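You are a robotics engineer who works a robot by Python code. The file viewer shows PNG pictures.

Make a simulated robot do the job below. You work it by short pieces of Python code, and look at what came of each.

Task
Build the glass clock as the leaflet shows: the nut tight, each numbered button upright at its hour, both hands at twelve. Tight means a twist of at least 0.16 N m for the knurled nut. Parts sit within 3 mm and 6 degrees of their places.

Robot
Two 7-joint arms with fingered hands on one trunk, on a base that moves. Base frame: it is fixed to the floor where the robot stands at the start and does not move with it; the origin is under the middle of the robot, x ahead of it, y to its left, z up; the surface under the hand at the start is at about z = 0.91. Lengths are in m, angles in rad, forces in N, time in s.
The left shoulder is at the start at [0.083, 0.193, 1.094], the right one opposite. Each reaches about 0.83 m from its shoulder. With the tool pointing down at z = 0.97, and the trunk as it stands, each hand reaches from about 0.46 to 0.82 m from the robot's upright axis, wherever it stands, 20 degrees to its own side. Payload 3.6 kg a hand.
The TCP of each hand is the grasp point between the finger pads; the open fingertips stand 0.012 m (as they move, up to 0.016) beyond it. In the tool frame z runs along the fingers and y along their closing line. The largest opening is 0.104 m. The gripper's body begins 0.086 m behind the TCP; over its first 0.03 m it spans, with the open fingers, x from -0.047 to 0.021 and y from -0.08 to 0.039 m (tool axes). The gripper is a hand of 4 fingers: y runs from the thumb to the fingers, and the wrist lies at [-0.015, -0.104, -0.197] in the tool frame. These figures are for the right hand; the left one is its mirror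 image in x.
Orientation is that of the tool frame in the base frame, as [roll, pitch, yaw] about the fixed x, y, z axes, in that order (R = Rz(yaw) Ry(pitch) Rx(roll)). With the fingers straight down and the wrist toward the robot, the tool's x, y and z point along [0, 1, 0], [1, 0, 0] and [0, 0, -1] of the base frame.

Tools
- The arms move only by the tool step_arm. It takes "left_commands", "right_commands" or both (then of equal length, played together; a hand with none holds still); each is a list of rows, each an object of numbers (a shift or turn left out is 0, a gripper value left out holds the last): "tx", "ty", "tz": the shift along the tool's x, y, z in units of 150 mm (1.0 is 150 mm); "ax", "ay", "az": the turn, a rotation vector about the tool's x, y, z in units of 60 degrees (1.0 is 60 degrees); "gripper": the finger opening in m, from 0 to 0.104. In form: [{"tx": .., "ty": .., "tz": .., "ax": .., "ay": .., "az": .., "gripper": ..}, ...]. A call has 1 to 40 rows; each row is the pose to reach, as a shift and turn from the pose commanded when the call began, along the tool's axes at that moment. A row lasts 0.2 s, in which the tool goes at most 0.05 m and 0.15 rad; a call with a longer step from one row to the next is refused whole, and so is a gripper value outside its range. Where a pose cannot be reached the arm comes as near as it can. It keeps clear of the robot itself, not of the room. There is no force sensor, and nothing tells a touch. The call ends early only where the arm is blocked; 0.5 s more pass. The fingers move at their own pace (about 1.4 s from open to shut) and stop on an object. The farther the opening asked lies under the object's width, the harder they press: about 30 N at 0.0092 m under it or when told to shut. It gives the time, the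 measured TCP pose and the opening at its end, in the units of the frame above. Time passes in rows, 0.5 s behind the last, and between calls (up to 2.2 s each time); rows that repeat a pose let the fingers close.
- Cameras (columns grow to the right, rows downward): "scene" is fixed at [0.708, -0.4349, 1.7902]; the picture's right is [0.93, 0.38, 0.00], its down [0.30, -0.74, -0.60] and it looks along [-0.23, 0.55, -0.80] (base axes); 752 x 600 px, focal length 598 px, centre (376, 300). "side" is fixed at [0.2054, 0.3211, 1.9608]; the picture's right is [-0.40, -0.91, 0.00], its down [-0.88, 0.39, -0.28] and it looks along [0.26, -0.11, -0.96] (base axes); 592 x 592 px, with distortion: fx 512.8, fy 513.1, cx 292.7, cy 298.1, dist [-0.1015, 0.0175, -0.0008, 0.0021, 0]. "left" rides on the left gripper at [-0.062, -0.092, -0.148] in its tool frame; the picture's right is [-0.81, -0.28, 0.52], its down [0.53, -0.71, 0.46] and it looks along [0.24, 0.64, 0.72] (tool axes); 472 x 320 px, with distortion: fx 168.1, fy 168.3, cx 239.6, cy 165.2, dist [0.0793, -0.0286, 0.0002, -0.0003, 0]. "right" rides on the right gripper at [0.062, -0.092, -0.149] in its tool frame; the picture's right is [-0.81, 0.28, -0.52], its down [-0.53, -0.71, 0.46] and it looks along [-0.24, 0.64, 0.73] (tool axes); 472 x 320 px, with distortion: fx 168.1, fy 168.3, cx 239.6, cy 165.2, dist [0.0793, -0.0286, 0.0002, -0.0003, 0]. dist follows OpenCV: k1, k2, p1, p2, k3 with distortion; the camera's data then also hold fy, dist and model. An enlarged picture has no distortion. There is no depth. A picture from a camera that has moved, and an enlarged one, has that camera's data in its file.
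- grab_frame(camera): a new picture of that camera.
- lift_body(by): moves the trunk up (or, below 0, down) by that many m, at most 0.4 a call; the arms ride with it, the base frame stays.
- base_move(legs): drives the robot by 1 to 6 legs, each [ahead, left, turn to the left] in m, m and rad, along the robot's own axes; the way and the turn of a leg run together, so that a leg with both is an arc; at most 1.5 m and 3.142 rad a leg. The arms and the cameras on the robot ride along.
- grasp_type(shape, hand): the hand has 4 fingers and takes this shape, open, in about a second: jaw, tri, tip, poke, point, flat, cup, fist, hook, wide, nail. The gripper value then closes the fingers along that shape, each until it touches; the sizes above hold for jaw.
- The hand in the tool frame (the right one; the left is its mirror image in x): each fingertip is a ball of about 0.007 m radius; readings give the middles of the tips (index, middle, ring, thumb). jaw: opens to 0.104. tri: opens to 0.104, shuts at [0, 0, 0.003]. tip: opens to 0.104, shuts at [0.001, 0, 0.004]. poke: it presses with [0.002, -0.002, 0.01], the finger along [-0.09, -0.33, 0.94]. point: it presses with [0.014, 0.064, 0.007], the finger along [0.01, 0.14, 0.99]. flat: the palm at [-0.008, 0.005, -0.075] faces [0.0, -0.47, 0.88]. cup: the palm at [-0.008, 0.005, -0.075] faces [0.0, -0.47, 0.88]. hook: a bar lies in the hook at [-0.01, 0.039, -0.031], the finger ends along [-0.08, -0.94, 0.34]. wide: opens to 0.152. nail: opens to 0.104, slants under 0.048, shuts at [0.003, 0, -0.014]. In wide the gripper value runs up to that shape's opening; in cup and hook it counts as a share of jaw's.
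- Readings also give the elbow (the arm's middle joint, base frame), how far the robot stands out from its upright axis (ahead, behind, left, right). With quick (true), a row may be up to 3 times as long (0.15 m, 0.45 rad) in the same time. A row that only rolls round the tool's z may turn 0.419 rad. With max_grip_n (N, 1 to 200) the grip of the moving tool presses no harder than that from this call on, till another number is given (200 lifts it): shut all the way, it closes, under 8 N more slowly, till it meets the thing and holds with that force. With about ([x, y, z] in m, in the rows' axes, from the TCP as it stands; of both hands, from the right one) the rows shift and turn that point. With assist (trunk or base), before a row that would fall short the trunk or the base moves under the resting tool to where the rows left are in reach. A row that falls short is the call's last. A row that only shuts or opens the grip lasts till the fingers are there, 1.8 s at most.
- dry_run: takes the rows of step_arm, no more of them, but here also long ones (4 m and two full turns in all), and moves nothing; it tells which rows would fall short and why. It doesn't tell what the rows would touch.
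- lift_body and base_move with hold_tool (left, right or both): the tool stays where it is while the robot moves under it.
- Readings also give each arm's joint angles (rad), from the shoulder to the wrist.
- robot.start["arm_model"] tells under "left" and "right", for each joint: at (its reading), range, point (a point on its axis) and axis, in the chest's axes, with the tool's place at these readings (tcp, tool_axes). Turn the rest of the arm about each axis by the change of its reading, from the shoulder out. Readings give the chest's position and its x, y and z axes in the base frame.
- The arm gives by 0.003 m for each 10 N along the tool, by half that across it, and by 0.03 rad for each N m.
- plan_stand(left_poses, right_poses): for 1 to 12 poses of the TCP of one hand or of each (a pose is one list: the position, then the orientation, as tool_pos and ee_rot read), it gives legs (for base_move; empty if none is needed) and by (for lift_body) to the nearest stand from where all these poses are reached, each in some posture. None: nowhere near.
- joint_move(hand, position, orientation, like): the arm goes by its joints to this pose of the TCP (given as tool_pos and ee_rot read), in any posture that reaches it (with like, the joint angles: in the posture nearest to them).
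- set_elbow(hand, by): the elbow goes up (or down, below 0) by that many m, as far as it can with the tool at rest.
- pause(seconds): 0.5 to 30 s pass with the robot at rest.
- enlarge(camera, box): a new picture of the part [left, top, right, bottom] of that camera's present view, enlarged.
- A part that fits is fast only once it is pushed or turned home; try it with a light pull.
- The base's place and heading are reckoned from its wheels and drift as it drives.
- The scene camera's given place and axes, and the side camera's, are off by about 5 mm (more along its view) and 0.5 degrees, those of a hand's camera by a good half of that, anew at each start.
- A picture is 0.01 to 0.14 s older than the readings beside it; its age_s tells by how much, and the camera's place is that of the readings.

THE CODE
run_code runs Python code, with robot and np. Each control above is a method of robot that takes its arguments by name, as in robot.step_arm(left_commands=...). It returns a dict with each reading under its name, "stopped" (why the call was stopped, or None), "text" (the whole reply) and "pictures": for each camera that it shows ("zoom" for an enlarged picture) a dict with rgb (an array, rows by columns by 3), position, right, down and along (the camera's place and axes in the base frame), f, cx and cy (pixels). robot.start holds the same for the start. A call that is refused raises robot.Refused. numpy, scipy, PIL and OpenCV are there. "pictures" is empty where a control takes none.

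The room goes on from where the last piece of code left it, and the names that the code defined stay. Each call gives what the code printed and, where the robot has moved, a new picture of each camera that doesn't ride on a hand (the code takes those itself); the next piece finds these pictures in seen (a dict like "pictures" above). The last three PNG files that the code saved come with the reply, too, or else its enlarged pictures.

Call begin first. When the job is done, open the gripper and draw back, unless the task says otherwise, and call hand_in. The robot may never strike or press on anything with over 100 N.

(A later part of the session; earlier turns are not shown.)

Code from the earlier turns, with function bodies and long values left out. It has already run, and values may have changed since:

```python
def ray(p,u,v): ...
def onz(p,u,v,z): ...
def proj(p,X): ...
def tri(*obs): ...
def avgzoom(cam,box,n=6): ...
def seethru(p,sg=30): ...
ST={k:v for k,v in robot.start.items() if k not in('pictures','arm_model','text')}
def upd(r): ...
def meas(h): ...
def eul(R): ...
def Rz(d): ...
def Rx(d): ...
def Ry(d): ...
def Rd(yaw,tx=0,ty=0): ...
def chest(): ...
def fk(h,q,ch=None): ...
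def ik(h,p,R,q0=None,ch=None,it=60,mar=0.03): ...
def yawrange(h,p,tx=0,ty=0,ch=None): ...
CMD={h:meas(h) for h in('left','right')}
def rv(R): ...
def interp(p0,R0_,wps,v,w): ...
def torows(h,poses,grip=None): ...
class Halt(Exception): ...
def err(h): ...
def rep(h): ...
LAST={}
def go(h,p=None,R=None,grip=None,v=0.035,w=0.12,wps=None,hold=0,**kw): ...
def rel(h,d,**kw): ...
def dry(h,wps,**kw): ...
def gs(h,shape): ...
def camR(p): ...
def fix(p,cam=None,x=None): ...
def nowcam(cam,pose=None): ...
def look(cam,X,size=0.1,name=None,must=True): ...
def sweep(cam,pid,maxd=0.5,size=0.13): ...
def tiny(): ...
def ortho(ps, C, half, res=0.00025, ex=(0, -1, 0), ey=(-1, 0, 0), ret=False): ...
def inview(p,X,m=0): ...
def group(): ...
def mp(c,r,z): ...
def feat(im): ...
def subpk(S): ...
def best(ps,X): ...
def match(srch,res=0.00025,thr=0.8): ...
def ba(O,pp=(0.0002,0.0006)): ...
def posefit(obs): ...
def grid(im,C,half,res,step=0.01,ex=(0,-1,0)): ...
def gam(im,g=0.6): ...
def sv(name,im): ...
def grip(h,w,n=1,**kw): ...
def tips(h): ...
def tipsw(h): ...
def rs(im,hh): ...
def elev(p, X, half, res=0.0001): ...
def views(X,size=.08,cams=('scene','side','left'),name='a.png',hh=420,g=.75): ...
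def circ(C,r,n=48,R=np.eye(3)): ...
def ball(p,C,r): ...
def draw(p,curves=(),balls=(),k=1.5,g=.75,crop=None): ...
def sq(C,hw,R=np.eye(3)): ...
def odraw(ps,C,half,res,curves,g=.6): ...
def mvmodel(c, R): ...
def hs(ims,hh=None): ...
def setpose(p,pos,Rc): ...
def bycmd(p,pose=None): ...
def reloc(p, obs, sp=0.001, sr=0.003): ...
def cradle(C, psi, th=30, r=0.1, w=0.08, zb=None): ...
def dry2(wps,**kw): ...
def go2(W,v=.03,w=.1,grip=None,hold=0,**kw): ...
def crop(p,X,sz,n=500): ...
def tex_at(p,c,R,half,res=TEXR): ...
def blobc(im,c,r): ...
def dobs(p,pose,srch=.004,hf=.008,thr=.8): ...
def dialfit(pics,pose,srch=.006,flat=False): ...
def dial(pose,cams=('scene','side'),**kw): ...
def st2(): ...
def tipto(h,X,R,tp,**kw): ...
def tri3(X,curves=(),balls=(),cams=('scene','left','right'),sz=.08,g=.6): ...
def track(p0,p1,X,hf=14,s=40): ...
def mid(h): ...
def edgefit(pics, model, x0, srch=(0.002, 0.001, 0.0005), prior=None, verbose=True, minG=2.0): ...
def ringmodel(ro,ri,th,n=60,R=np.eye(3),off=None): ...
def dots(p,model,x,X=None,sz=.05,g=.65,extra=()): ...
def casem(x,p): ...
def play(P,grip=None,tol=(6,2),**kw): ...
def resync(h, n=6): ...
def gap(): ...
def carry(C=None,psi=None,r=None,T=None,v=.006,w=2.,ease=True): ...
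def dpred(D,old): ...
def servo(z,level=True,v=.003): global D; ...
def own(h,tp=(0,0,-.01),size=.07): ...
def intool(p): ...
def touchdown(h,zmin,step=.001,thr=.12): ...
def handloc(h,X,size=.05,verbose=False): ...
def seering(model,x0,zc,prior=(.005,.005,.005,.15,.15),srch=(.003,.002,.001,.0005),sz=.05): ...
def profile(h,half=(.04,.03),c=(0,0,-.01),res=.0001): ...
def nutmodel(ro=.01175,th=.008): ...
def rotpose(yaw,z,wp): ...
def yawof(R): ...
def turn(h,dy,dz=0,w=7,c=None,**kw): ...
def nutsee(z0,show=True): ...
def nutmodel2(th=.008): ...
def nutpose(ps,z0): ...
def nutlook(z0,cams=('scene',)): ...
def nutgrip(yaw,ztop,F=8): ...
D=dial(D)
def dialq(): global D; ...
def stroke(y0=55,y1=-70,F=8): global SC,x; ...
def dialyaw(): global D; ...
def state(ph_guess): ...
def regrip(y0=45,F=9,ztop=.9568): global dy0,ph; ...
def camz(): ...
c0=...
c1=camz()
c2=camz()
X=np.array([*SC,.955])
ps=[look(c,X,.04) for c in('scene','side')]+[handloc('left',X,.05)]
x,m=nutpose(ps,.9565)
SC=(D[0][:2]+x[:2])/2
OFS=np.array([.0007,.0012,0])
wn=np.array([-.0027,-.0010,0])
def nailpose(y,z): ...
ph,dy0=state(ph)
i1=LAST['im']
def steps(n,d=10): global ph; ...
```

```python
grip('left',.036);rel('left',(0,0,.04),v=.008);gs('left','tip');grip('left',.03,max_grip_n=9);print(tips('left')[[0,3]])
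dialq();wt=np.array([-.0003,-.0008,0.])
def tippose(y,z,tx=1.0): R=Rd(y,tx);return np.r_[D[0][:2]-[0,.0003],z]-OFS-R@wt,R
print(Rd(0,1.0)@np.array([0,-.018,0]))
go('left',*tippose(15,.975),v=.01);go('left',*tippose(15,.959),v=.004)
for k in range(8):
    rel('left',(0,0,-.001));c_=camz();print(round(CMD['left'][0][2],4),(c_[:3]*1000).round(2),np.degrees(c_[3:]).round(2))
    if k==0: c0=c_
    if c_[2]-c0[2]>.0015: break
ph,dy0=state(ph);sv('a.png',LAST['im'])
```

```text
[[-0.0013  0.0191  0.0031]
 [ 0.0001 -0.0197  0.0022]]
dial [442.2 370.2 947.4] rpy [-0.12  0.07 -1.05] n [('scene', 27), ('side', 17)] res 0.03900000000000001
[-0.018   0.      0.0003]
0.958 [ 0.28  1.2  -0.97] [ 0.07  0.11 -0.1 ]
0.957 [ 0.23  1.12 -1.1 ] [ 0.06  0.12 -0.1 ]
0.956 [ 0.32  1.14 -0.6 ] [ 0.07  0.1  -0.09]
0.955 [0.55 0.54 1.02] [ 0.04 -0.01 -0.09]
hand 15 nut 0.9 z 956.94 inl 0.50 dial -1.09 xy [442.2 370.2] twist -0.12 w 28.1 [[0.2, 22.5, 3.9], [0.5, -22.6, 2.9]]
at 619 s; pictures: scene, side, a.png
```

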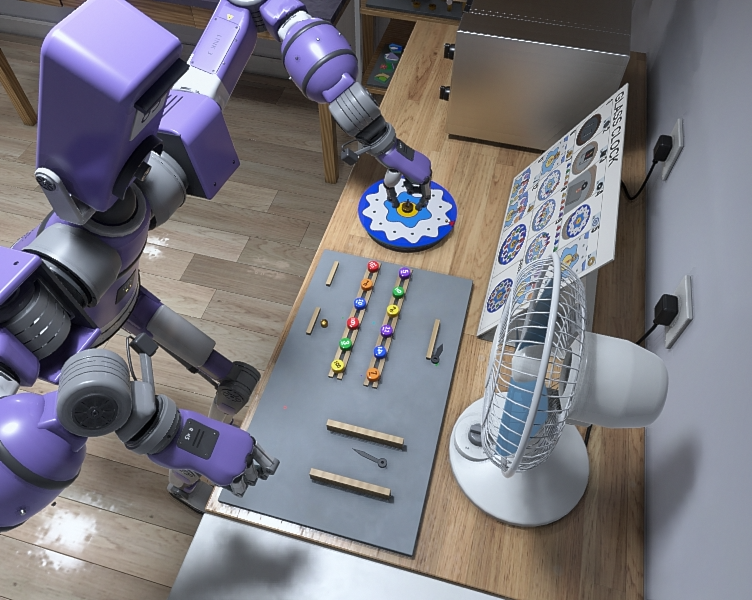

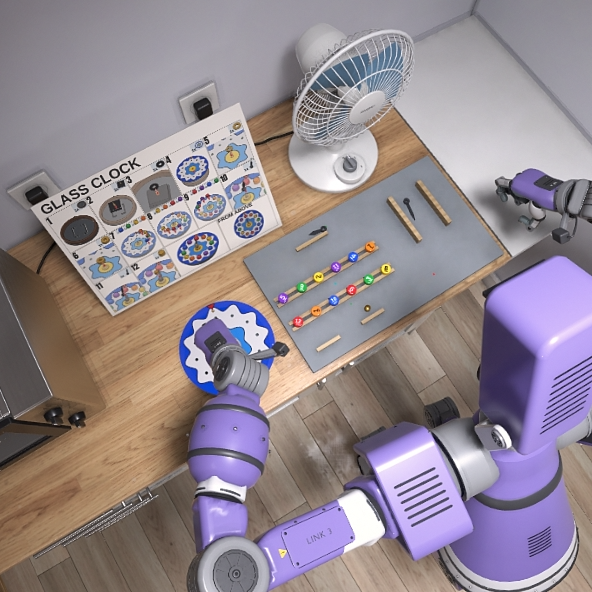

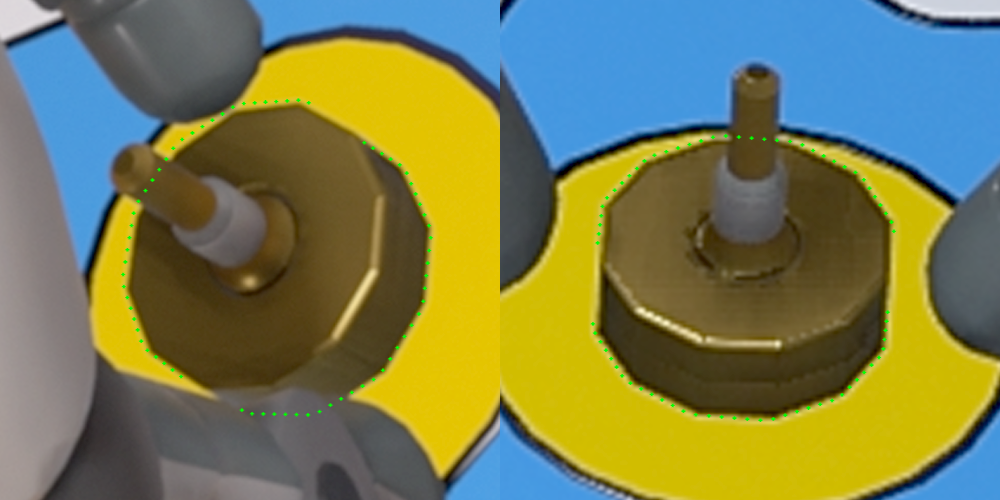

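```python
go('left',*tippose(15,.9568,-1.5),v=.002);grip('left',0,max_grip_n=6,n=3);ph,dy0=state(ph)
go('left',*tippose(15,.9540,-1.5),v=.001);grip('left',0,max_grip_n=20,n=5);ph,dy0=state(ph);i1=LAST['im'];c_=camz();print((c_[:3]*1000).round(2))
for k in range(5):
    turn('left',-6,w=3,c=np.r_[D[0][:2]-[0,.0003],0]-OFS);ph,dy=state(ph-2);c_=camz();print('      ',(c_[:3]*1000).round(2))
    if abs(dy-dy0)>2 or ST['left_grip_width']<.012: break
sv('a.png',np.vstack([i1,LAST['im']]))
```

```text
hand 15 nut 3.7 z 956.84 inl 0.43 dial -1.02 xy [442.2 370.1] twist -0.10 w 21.7 [[-0.4, 16.2, 2.1], [0.2, -16.7, 2.6]]
hand 15 nut 4.2 z 956.84 inl 0.46 dial -0.96 xy [442.3 370.1] twist -0.03 w 18.7 [[-0.4, 16.2, 2.1], [-0.8, -16.0, 3.6]]
[0.22 1.39 1.3 ]
hand 9 nut -4.4 z 957.03 inl 0.45 dial -0.99 xy [442.2 370.1] twist 0.20 w 18.7 [[-1.3, 11.5, 2.7], [-1.6, -12.0, 1.2]]
       [0.38 0.9  0.41]
hand 3 nut -25.7 z 956.77 inl 0.55 dial -1.03 xy [441.6 370.6] twist 0.08 w 13.0 [[-1.3, 11.5, 2.7], [2.5, -7.7, 0.2]]
       [-0.61 -0.73  6.01]
left at [0.4414 0.3702 0.9599] err mm [-0.9  1.4  5.9] deg [ 0.34 -0.04  0.26] w 0.0129 q [ 0.8   2.07 -0.4   2.2   1.51 -0.6   0.62] chest z 1.118
Traceback (most recent call last):
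  File "code92", line 4, in <module>
    turn('left',-6,w=3,c=np.r_[D[0][:2]-[0,.0003],0]-OFS);ph,dy=state(ph-2);c_=camz();print('      ',(c_[:3]*1000).round(2))
    ~~~~^^^^^^^^^^^^^^^^^^^^^^^^^^^^^^^^^^^^^^^^^^^^^^^^^
  File "code81", line 7, in turn
    return play({h:P},**kw)
  File "code55", line 19, in play
    raise Halt(str(r['stopped'])+str(off))
Halt: None['left']
at 625 s; pictures: scene, side, 1294_zoom.png, 1295_zoom.png, 1296_zoom.png
```

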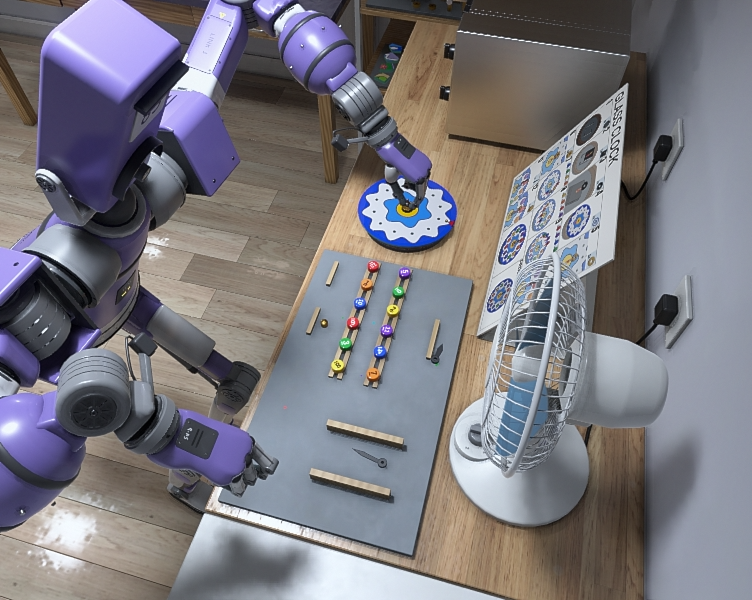

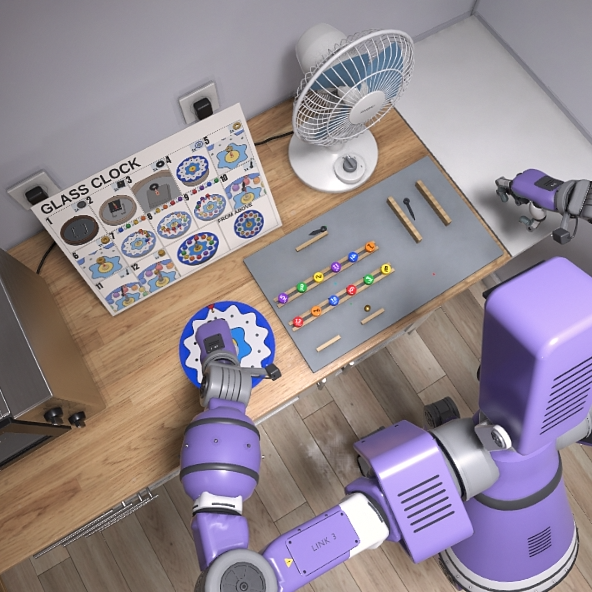

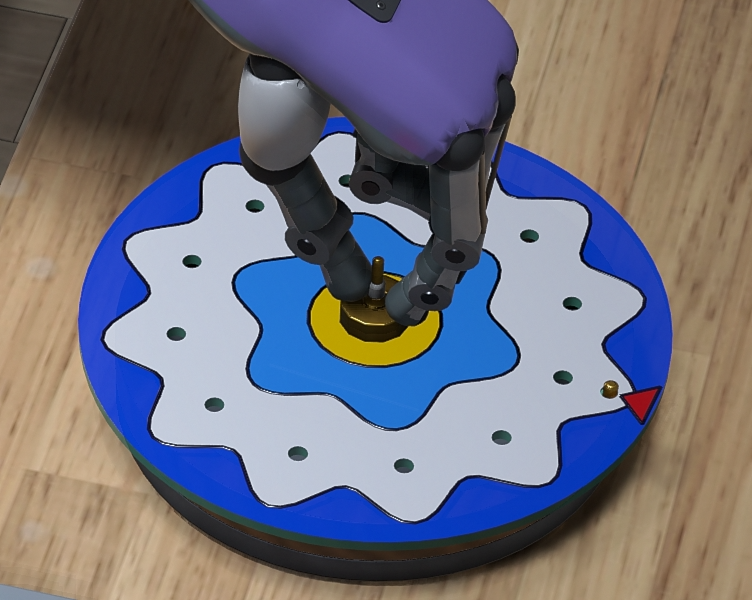

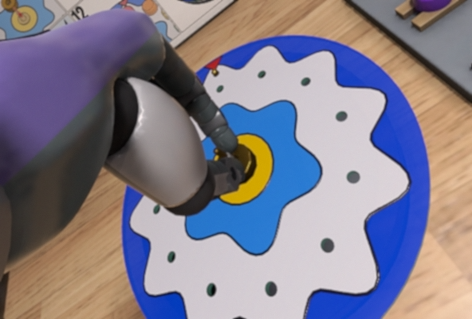

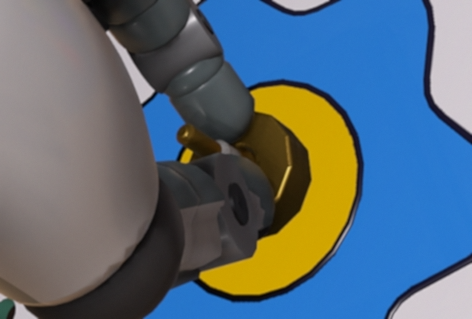

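```python
ph,dy0=state(ph-4)
for k in range(5):
    turn('left',-6,w=3,c=np.r_[D[0][:2]-[0,.0003],0]-OFS,tol=(9,2));ph,dy=state(ph-3);c_=camz();print('      ',(c_[:3]*1000).round(2))
    if abs(dy-dy0)>2: break
sv('a.png',LAST['im'])
```

```text
hand -3 nut -25.9 z 956.79 inl 0.58 dial -1.08 xy [441.7 370.6] twist 0.22 w 12.9 [[-1.3, 11.5, 2.7], [-0.2, -8.9, -0.2]]
hand -9 nut -29.0 z 956.90 inl 0.54 dial -1.36 xy [442.2 370.3] twist 0.07 w 12.9 [[-1.3, 11.5, 2.7], [-0.8, -8.4, -0.2]]
       [-0.61  1.11  6.01]
hand -15 nut -29.9 z 956.84 inl 0.61 dial -1.44 xy [442.5 369.5] twist 0.11 w 11.2 [[-1.4, 10.6, 3.3], [-2.3, -7.7, 1.0]]
       [0.62 0.57 6.1 ]
hand -21 nut -33.3 z 956.82 inl 0.51 dial -1.72 xy [442.9 368.9] twist 0.20 w 10.8 [[-1.4, 10.6, 3.3], [-2.3, -7.7, 1.0]]
       [1.42 0.11 5.34]
hand -27 nut -39.5 z 955.57 inl 0.77 dial -1.71 xy [442.9 368.9] twist 0.47 w 10.8 [[-1.4, 10.6, 3.3], [-2.3, -7.7, 1.0]]
       [0.7  0.16 5.77]
hand -33 nut -44.9 z 955.56 inl 0.76 dial -1.72 xy [442.9 368.9] twist 0.19 w 10.7 [[-1.4, 10.6, 3.3], [-2.3, -7.7, 1.0]]
       [1.03 0.45 5.58]
at 629 s; pictures: scene, side, a.png
```

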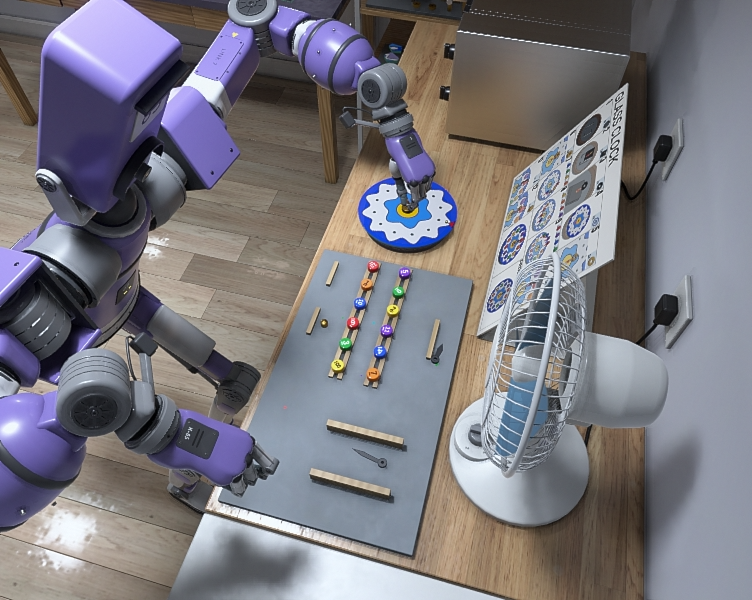

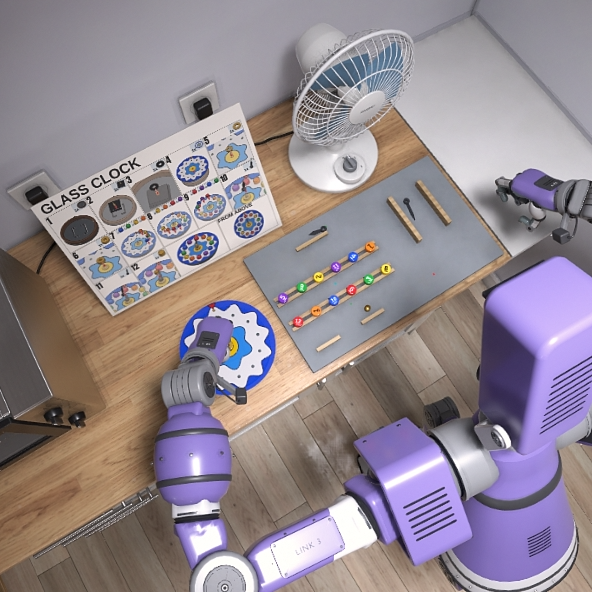

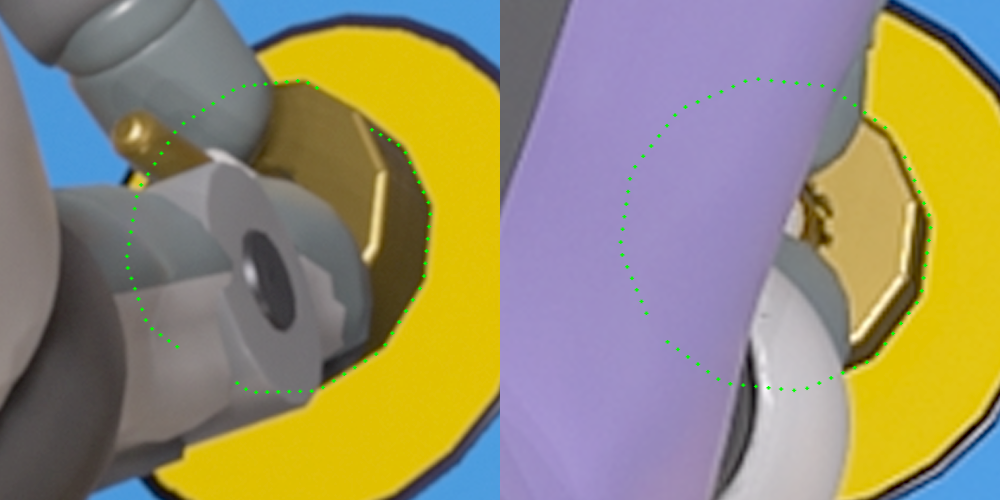

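```python
def release_test(w=.032):
    c1=camz();grip('left',w,tol=(12,2));c2=camz();d=c1-c2
    print('release: shift mm',(d[:3]*1000).round(2),'deg',np.degrees(d[3:]).round(3),'-> twist %.3f N m, down %.0f N'%(d[5]/.03,d[2]/.0003));return d[5]/.03
release_test();ph,dy=state(ph)
c1=camz();rel('left',(0,0,.004),v=.002);c2=camz();print(((c1-c2)[:3]*1000).round(2),np.degrees((c1-c2)[3:]).round(3));tiny()
```

```text
release: shift mm [1.4  0.09 3.4 ] deg [-0.129 -0.166  0.419] -> twist 0.244 N m, down 11 N
hand -33 nut -43.8 z 955.54 inl 0.84 dial -1.62 xy [442.3 369.5] twist -0.14 w 35.1 [[0.6, 23.5, 4.2], [1.0, -29.7, 2.9]]
[-0.38  0.27  2.88] [0.13  0.012 0.028]
at 632 s; pictures: scene, side, t.png
```

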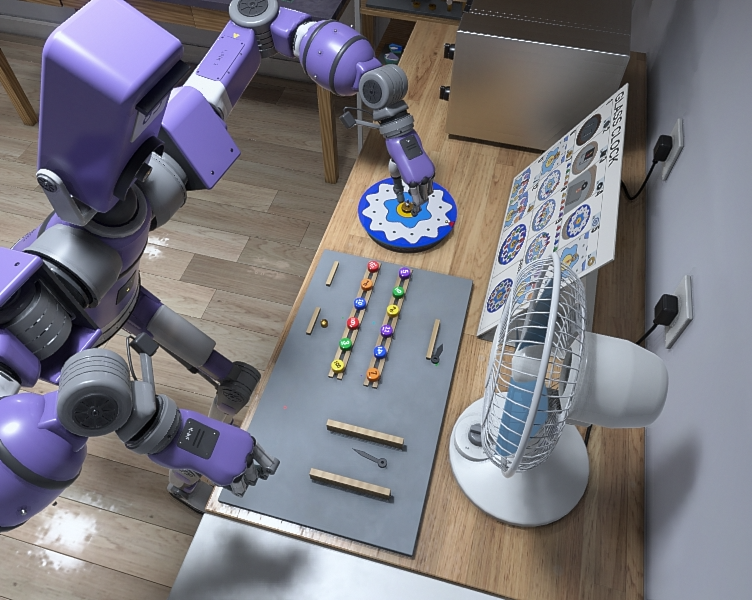

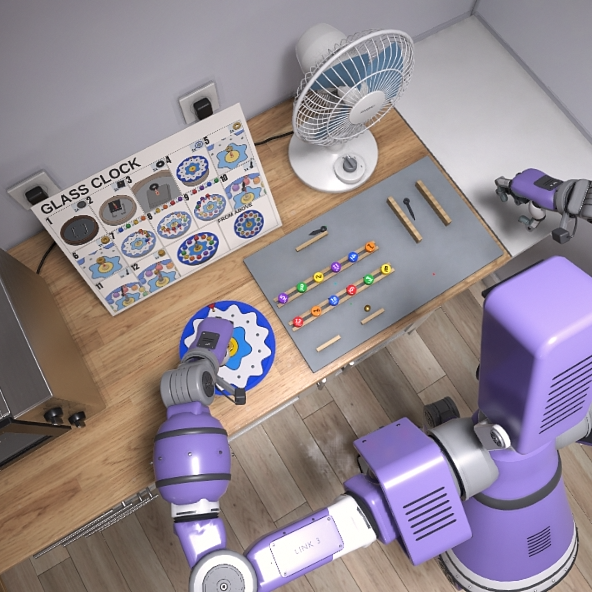

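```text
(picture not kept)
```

```python
rel('left',(0,0,.04),v=.01);gs('left','tri');grip('left',.013,max_grip_n=15,n=2);print(tips('left'),ST['left_grip_width'])
dialq()
def camz():
    dialyaw();return handloc('left',np.array([*D[0][:2],.955]),.05)['corr']
T_=tips('left')[[0,1,3]];A_=np.c_[2*T_[:,:2],np.ones(3)];s_=np.linalg.solve(A_,(T_[:,:2]**2).sum(1));print('centre',s_[:2],np.sqrt(s_[2]+s_[0]**2+s_[1]**2))
wt=np.array([s_[0],s_[1],0])
go('left',*tippose(20,.99,-1.5),v=.01);go('left',*tippose(20,.966,-1.5),v=.004);c0=camz();print((c0[:3]*1000).round(2),np.degrees(c0[3:]).round(2))
for k in range(6):
    rel('left',(0,0,-.002),v=.001,tol=(12,2));c_=camz();print(round(CMD['left'][0][2],4),(c_[:3]*1000).round(2),np.degrees(c_[3:]).round(2),ST['left_grip_width'])
    if c_[2]-c0[2]>.0055: break
SC=D[0][:2].copy();ph,dy0=state(ph);sv('a.png',LAST['im'])
```

```text
[[-0.0078  0.0131  0.0036]
 [ 0.0093  0.0135  0.0038]
 [ 0.0246 -0.0062 -0.0555]
 [-0.0007 -0.0139  0.0032]] 0.0121
dial [442.4 369.5 947.4] rpy [-0.14  0.11 -1.59] n [('scene', 26), ('side', 20)] res 0.048
centre [0.001 0.001] 0.014991610930593384
[ 0.57  1.99 -0.71] [ 0.16  0.26 -0.05]
0.964 [ 0.92  1.96 -0.16] [ 0.16  0.2  -0.06] 0.0124
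0.962 [1.19 2.1  0.8 ] [ 0.27  0.15 -0.09] 0.012
0.96 [1.4  2.21 1.98] [ 0.09  0.01 -0.07] 0.0121
0.958 [1.68 2.15 3.69] [ 0.02 -0.   -0.08] 0.0122
0.956 [2.38 1.75 4.82] [ 0.02 -0.   -0.06] 0.0117
hand 20 nut -42.8 z 956.08 inl 0.51 dial -1.58 xy [442.2 369.2] twist -0.06 w 11.7 [[-7.8, 13.1, 3.6], [-0.7, -13.9, 3.2]]
at 643 s; pictures: scene, side, a.png
```

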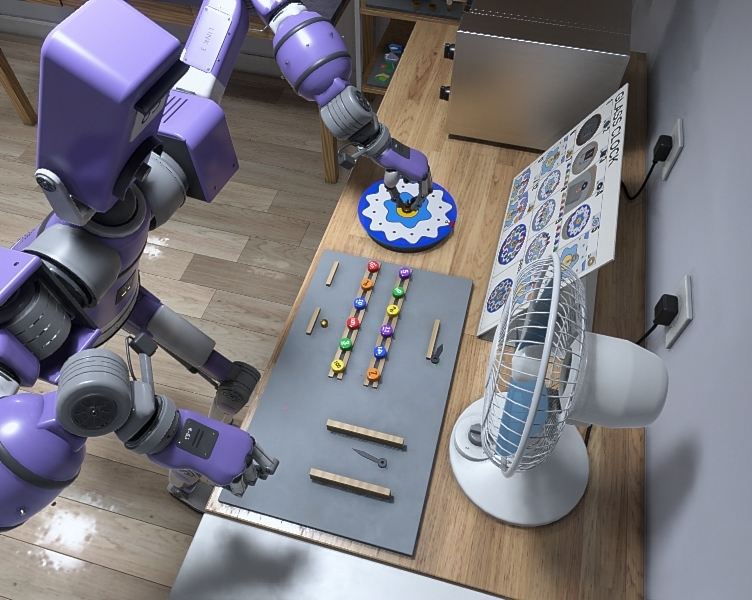

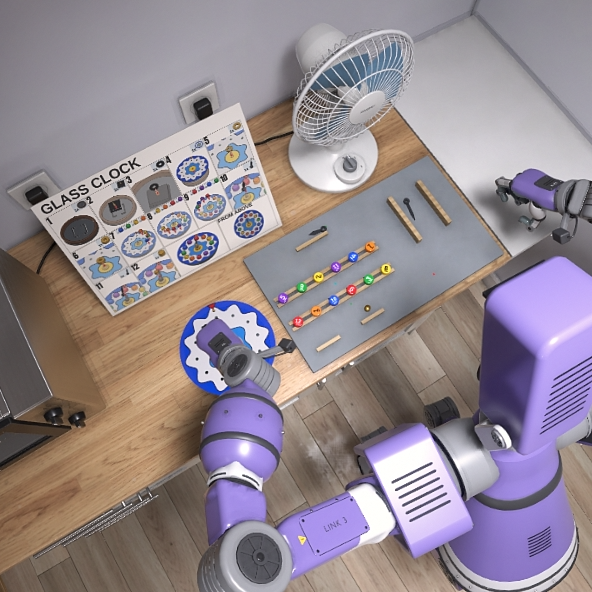

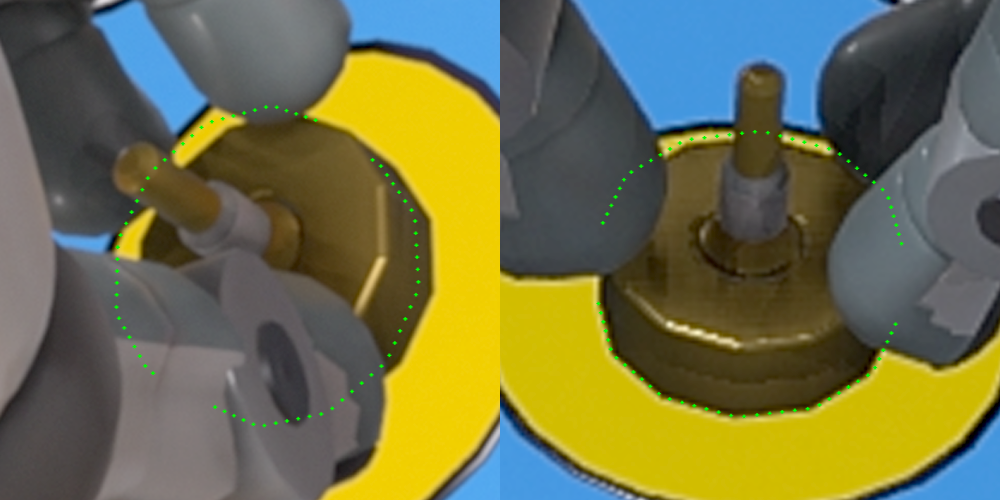

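```python
def handloc(h,X,size=.05,verbose=False,zoomed=True):
    w=bycmd(look(h,np.array([*D[0][:2],D[0][2]])*.5+.5*np.array(X),.19));q=w
    for sr in(.008,.002):
        ob=dobs(q,D,srch=sr,thr=.75)
        if len(ob)<4: print('   few landmarks',len(ob));q=dict(w);q['corr']=np.zeros(6);break
        ob=[(D[0]+D[1]@o[0],o[1],o[2]) for o in ob];q=reloc(w,ob,sp=.005,sr=.01)
    # correction given at the TCP
    Rr=camR(q)@camR(w).T;tcp=q['position']+Rr@(CMD[h][0]-w['position']);corr=np.r_[tcp-CMD[h][0],rv(Rr)]
    if verbose: print('   loc',len(ob),(corr[:3]*1000).round(2),np.degrees(corr[3:]).round(2))
    z=setpose(look(h,X,size),q['position'],camR(q)) if zoomed else q
    z['corr']=corr;z['tcp']=tcp;return z
def nutphase(g,cams=('scene',)):
    X=np.array([*D[0][:2],.955]);ps=[look(c,X,.04) if c!='left' else handloc('left',X) for c in cams];bst=None
    for d in(-10,-5,0,5):
        m=nutmodel2(.0075);q=edgefit(ps,m,np.r_[D[0][:2],.9564,np.radians(g+d)],srch=(.0008,.0005,.0004),prior=np.array([.0003,.0003,.0001,.2]),verbose=False)
        if bst is None or LAST['inl']>bst[0]: bst=(LAST['inl'],q,m)
    LAST['im']=hs([dots(p_,bst[2],bst[1],X,.04) for p_ in ps]);return (np.degrees(bst[1][3])-g+20)%30-20+g
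def st():
    global ph
    c_=camz();ph=nutphase(ph,('scene','left'));print('hand %.0f nut %.1f dial %.2f'%(yawof(CMD['left'][1]),ph,np.degrees(eul(D[1])[2])),(D[0][:2]*1000).round(1),'corr',(c_[:3]*1000).round(1),np.degrees(c_[3:]).round(2),(tips('left')[[0,1,3]]*1000).round(1).tolist());return c_
st();y_d=np.degrees(eul(D[1])[2])
for k in range(6):
    turn('left',-6,w=3,c=np.r_[D[0][:2],0]-OFS,tol=(12,2));st()
    if abs(np.degrees(eul(D[1])[2])-y_d)>3: break
sv('a.png',LAST['im'])
```

```text
hand 20 nut -43.3 dial -1.58 [442.2 369.2] corr [2.2 1.4 6.8] [ 0.52 -0.22 -0.14] [[-7.8, 13.1, 3.6], [9.4, 11.4, 2.9], [-0.7, -13.9, 3.2]]
hand 14 nut -45.6 dial -1.52 [442.3 368.8] corr [1.5 1.9 6.8] [ 0.23 -0.25  0.09] [[-7.8, 13.1, 3.6], [9.4, 11.4, 2.9], [-0.7, -13.9, 3.2]]
hand 8 nut -44.1 dial -1.52 [442.5 368.7] corr [0.9 2.3 6.9] [ 0.37 -0.37  0.2 ] [[-7.8, 13.1, 3.6], [9.4, 11.4, 2.9], [-0.7, -13.9, 3.2]]
hand 2 nut -44.5 dial -1.52 [442.7 368.7] corr [0.3 2.4 6.7] [ 0.63 -0.04  0.27] [[-7.8, 13.1, 3.6], [9.1, 13.5, 2.9], [-0.7, -13.9, 3.2]]
hand -4 nut -43.8 dial -1.53 [443.  368.7] corr [0.2 2.4 6.8] [ 0.52 -0.06  0.4 ] [[-7.8, 13.1, 3.6], [9.1, 13.5, 2.9], [-0.7, -13.9, 3.2]]
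hand -10 nut -44.6 dial -1.55 [443.1 368.7] corr [0.5 2.2 7.4] [ 0.43 -0.45  0.2 ] [[-7.8, 13.1, 3.6], [8.7, 11.6, 4.3], [-0.7, -13.9, 3.2]]
hand -16 nut -45.4 dial -1.54 [443.1 368.7] corr [0.2 2.6 7.3] [ 0.29 -0.37  0.21] [[-7.8, 13.1, 3.6], [8.8, 12.3, 3.6], [-0.7, -13.9, 3.2]]
at 648 s; pictures: scene, side, a.png
```

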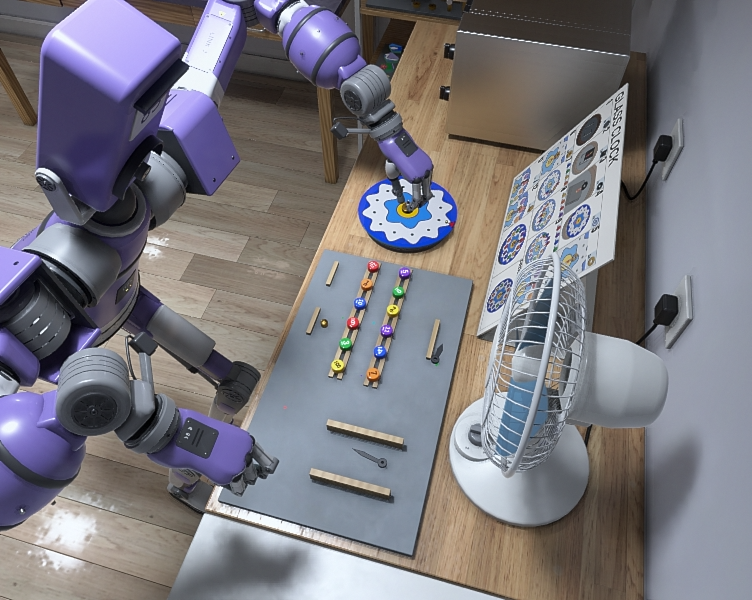

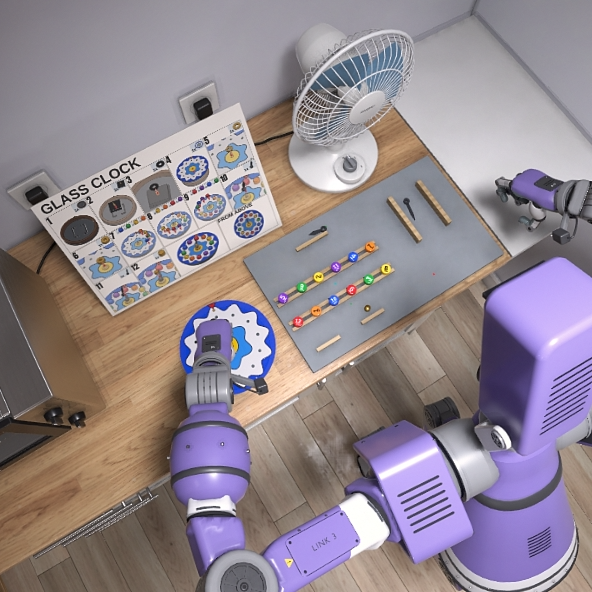

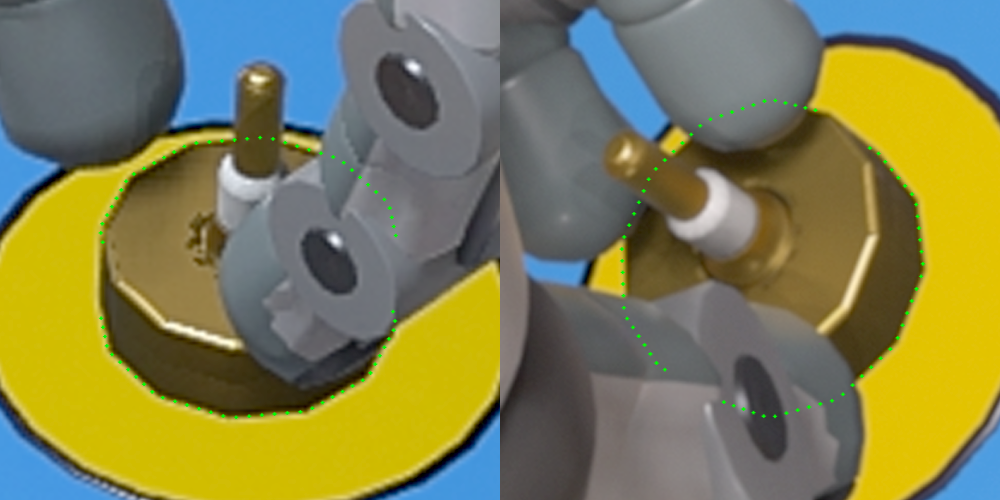

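```python
rel('left',(0,0,.04),v=.004,tol=(12,2));gs('left','tip');grip('left',.03,max_grip_n=30,n=2)
dialq();wt=np.array([-.0003,0.0,0.]);OFS=np.array([.0005,.0016,0])
go('left',*tippose(25,.975,-1.5),v=.01);go('left',*tippose(25,.959,-1.5),v=.004);c_=st()
OFS=np.r_[c_[:2],0];go('left',*tippose(25,.9562,-1.5),v=.002);grip('left',.019,n=2);st()
go('left',*tippose(25,.9535,-1.5),v=.001);grip('left',.0145,n=3,tol=(12,2));st();i1=LAST['im'];y_d=np.degrees(eul(D[1])[2])
for k in range(6):
    turn('left',-6,w=3,c=np.r_[D[0][:2],0]-OFS,tol=(12,2));st()
    if abs(np.degrees(eul(D[1])[2])-y_d)>3: break
sv('a.png',np.vstack([i1,LAST['im']]))
```

```text
dial [443.1 368.7 947.4] rpy [-0.13  0.07 -1.56] n [('scene', 29), ('side', 17)] res 0.026000000000000002
hand 25 nut -45.0 dial -1.55 [443.1 368.7] corr [ 0.3  0.7 -0.4] [-0.07  0.2  -0.01] [[-0.2, 22.1, 4.6], [9.0, -3.7, -47.1], [-0.2, -22.8, 2.4]]
hand 25 nut -45.0 dial -1.53 [442.9 368.7] corr [ 0.8  1.1 -0.9] [-0.05  0.2   0.03] [[-1.4, 15.3, 2.9], [8.7, -3.4, -53.3], [0.4, -16.0, 2.4]]
hand 25 nut -44.6 dial -1.55 [442.7 368.7] corr [1.  1.2 1. ] [-0.    0.11  0.04] [[-1.0, 11.4, 3.0], [8.1, -2.1, -58.3], [0.1, -13.0, 1.7]]
hand 19 nut -47.9 dial -1.55 [442.3 368.7] corr [0.1 1.  1.7] [0.04 0.41 0.05] [[-0.7, 12.3, 4.0], [8.1, -2.1, -58.3], [0.1, -13.0, 1.7]]
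hand 13 nut -50.6 dial -1.53 [442.6 368.7] corr [1.  0.6 2.1] [-0.21 -0.03 -0.13] [[-1.0, 14.5, 5.2], [8.6, -4.2, -50.4], [0.4, -16.0, 3.8]]
hand 7 nut -50.3 dial -1.53 [442.6 368.7] corr [ 0.4 -0.   2.1] [-0.09  0.09  0.29] [[0.5, 14.1, 5.6], [8.0, -4.2, -49.0], [-1.1, -14.5, 3.6]]
hand 1 nut -51.6 dial -1.53 [442.5 368.7] corr [0.3 0.4 2.1] [-0.28  0.18  0.14] [[0.5, 14.1, 5.6], [8.0, -4.2, -49.0], [-1.1, -14.5, 3.6]]
hand -5 nut -52.4 dial -1.53 [442.5 368.7] corr [0.5 0.4 2.2] [0.07 0.09 0.14] [[0.5, 14.1, 5.6], [8.0, -4.2, -49.0], [-1.6, -14.4, 3.0]]
hand -11 nut -54.3 dial -1.53 [442.5 368.7] corr [0.9 0.  2.1] [-0.15  0.1   0.25] [[0.6, 15.3, 4.8], [8.0, -4.2, -49.0], [-1.6, -14.4, 3.0]]
at 665 s; pictures: scene, side, a.png
```

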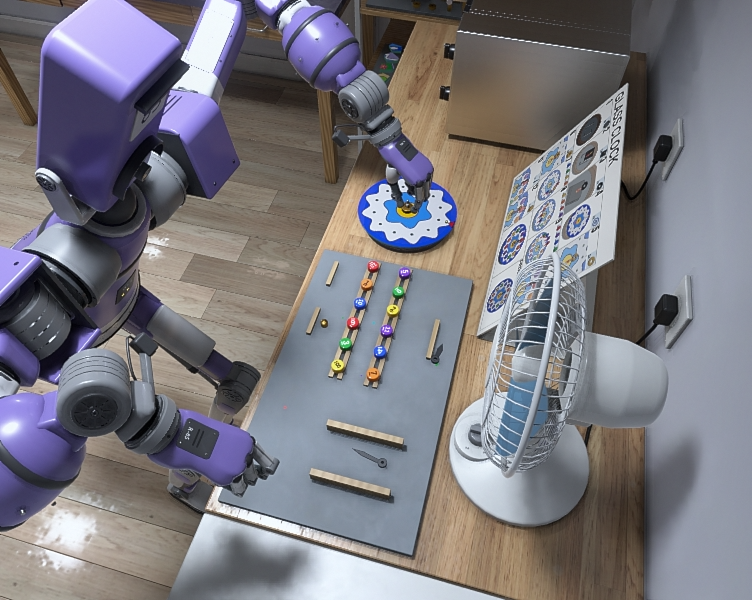

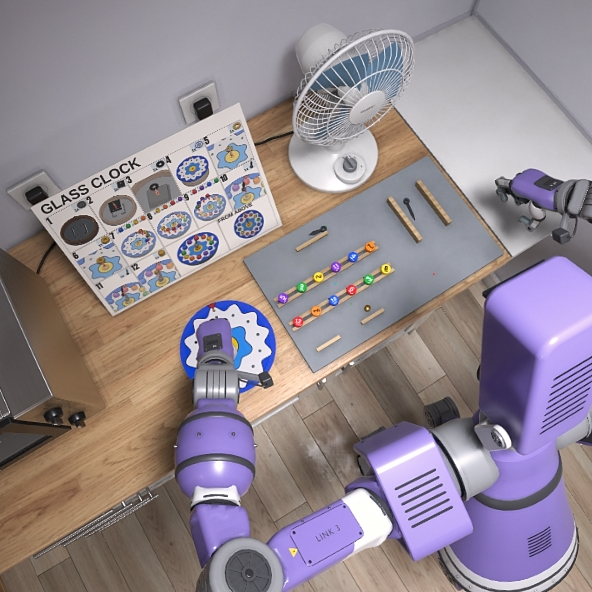

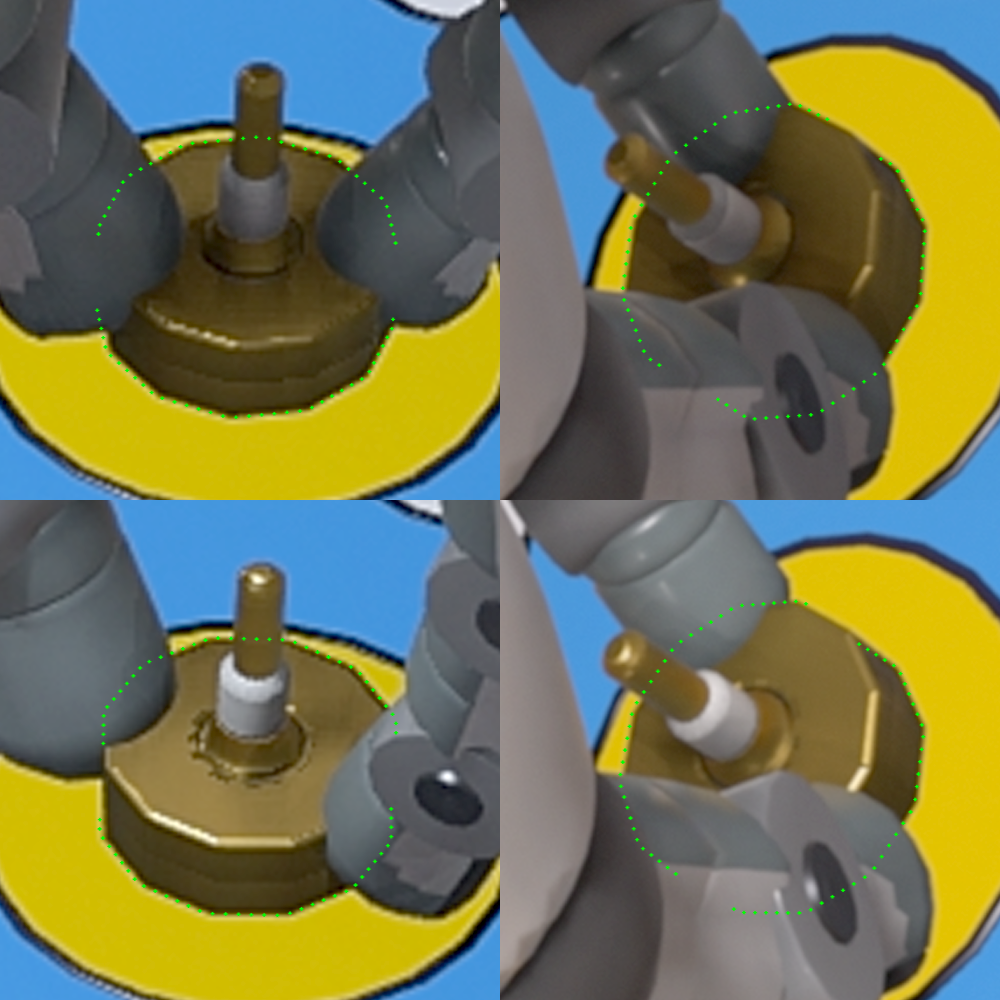

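```python
def release_test(w=.032):
    c1=camz();grip('left',w,tol=(12,2));c2=camz();d=c1-c2
    print('release: shift mm',(d[:3]*1000).round(2),'deg',np.degrees(d[3:]).round(3),'-> twist %.3f N m, down %.0f N'%(d[5]/.03,d[2]/.0003));return d[5]/.03
print(ST['left_grip_width'])
grip('left',.0105,n=2,tol=(12,2));st();print(ST['left_grip_width'])
for k in range(3):
    turn('left',-6,w=3,c=np.r_[D[0][:2],0]-OFS,tol=(12,2));st();print(ST['left_grip_width'])
i1=LAST['im'];release_test();st();sv('a.png',i1)
```

```text
0.0124
hand -11 nut -51.9 dial -1.53 [442.5 368.7] corr [ 0.4 -0.9  2. ] [-0.15  0.33  0.15] [[-0.9, 13.2, 4.1], [9.7, -2.3, -54.7], [-1.7, -13.9, 3.3]]
0.0123
hand -17 nut -56.6 dial -1.56 [442.9 369.3] corr [ 0.3 -2.8  1.6] [-0.26  0.21 -0.15] [[-1.4, 11.1, 4.3], [7.6, -3.3, -54.8], [-3.4, -10.7, 2.4]]
0.0127
hand -23 nut -53.1 dial -1.65 [442.5 369.3] corr [ 0.6 -0.1  2.3] [-0.04  0.21 -0.14] [[-0.2, 13.1, 4.8], [8.2, -3.8, -52.7], [-0.5, -14.4, 3.2]]
0.0108
hand -29 nut -53.0 dial -1.66 [442.3 369.3] corr [-0.6 -0.1  2.3] [0.07 0.17 0.06] [[-0.2, 13.1, 4.8], [8.0, -3.8, -49.1], [-0.2, -13.5, 3.4]]
0.01
release: shift mm [-0.29  0.66  0.64] deg [-0.009 -0.065  0.1  ] -> twist 0.058 N m, down 2 N
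hand -29 nut -53.9 dial -1.66 [442.3 369.3] corr [-0.3 -0.7  1.7] [ 0.07  0.23 -0.04] [[-0.7, 24.3, 5.1], [8.4, -3.8, -46.9], [-0.1, -26.7, 2.3]]
at 671 s; pictures: scene, side, a.png
```

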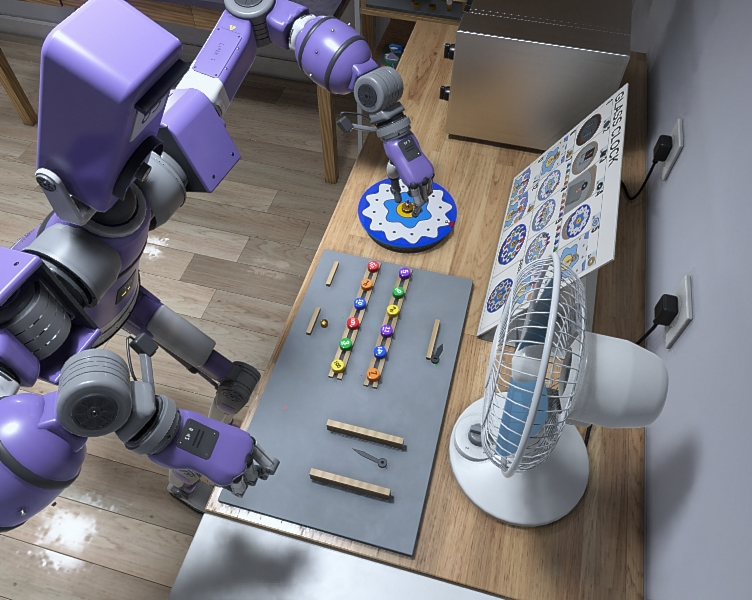

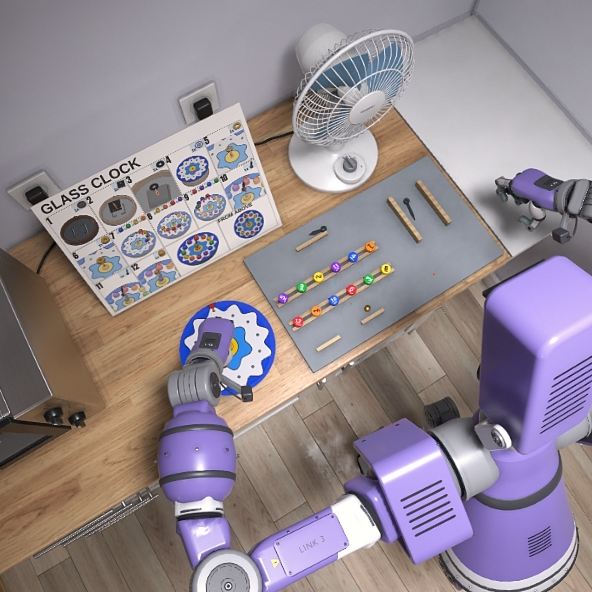

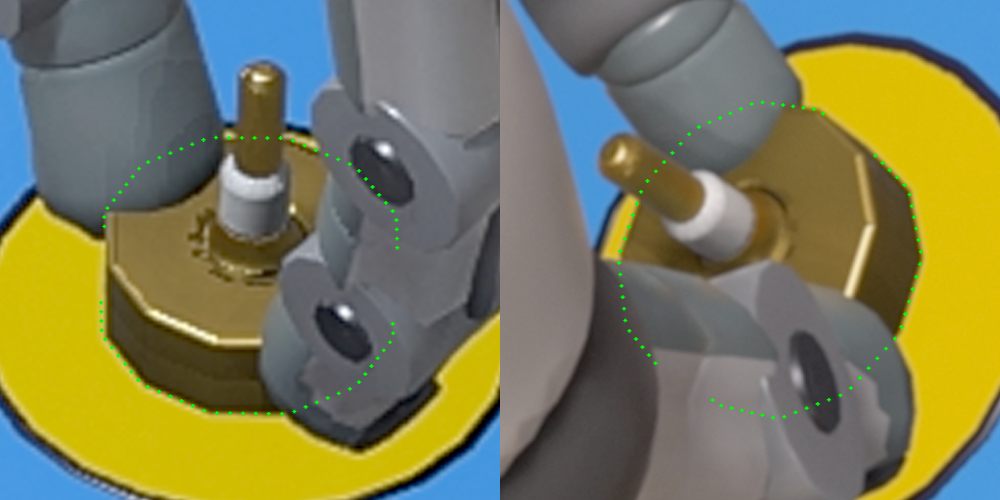

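```python
rel('left',(0,0,.02),v=.004,tol=(12,2));go('left',*tippose(25,.975,-1.5),v=.01);grip('left',.009,n=2,max_grip_n=30);print(tips('left')[[0,3]])
wt=np.r_[mid('left')[:2]+[0,.0008],0]
go('left',*tippose(25,.967,-1.5),v=.004);c_=st();OFS=np.r_[c_[:2],0];go('left',*tippose(25,.967,-1.5),v=.002);c0=st();i1=LAST['im']
for k in range(7):
    rel('left',(0,0,-.0025),v=.001,tol=(13,2));c_=camz();print(round(CMD['left'][0][2],4),(c_[:3]*1000).round(2),np.degrees(c_[3:]).round(2),ST['left_grip_width'],(tips('left')[[0,3]]*1000).round(1).tolist())
    if c_[2]-c0[2]>.0075: break
st();sv('a.png',np.vstack([i1,LAST['im']]))
```

```text
[[-0.0015  0.0108  0.0034]
 [-0.0003 -0.0125  0.0031]]
hand 25 nut -53.5 dial -1.67 [442.3 369.3] corr [-0.1  1.9 -0.9] [-0.28  0.32  0.09] [[-1.0, 11.7, 3.8], [9.0, -4.1, -46.7], [-0.3, -12.5, 3.1]]
hand 25 nut -53.7 dial -1.67 [442.3 369.3] corr [ 0.3  1.4 -0.8] [-0.27  0.27  0.07] [[-1.0, 11.7, 3.8], [9.0, -4.1, -46.7], [-0.3, -12.5, 3.1]]
0.9645 [ 0.47  1.45 -1.19] [-0.26  0.27  0.07] 0.0078 [[-1.0, 11.7, 3.8], [-0.3, -12.5, 3.1]]
0.962 [0.77 1.35 0.65] [-0.22  0.2   0.07] 0.0102 [[-1.0, 11.7, 3.8], [-0.3, -12.5, 3.1]]
0.9595 [0.74 1.18 3.21] [-0.1   0.01  0.07] 0.0076 [[-1.7, 11.5, 4.5], [-0.3, -12.5, 3.1]]
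0.957 [1.1  1.31 5.19] [-0.03 -0.07  0.07] 0.009 [[-1.7, 11.5, 4.5], [0.4, -13.3, 2.7]]
0.9545 [1.32 1.32 7.35] [-0.02 -0.2  -0.05] 0.0099 [[-1.7, 11.5, 4.5], [0.4, -9.5, 2.2]]
hand 25 nut -53.5 dial -1.69 [442.4 369. ] corr [1.3 1.3 7.4] [-0.02 -0.2  -0.05] [[-1.7, 11.5, 4.5], [8.6, -2.5, -50.8], [0.4, -9.5, 2.2]]
at 682 s; pictures: scene, side, a.png
```

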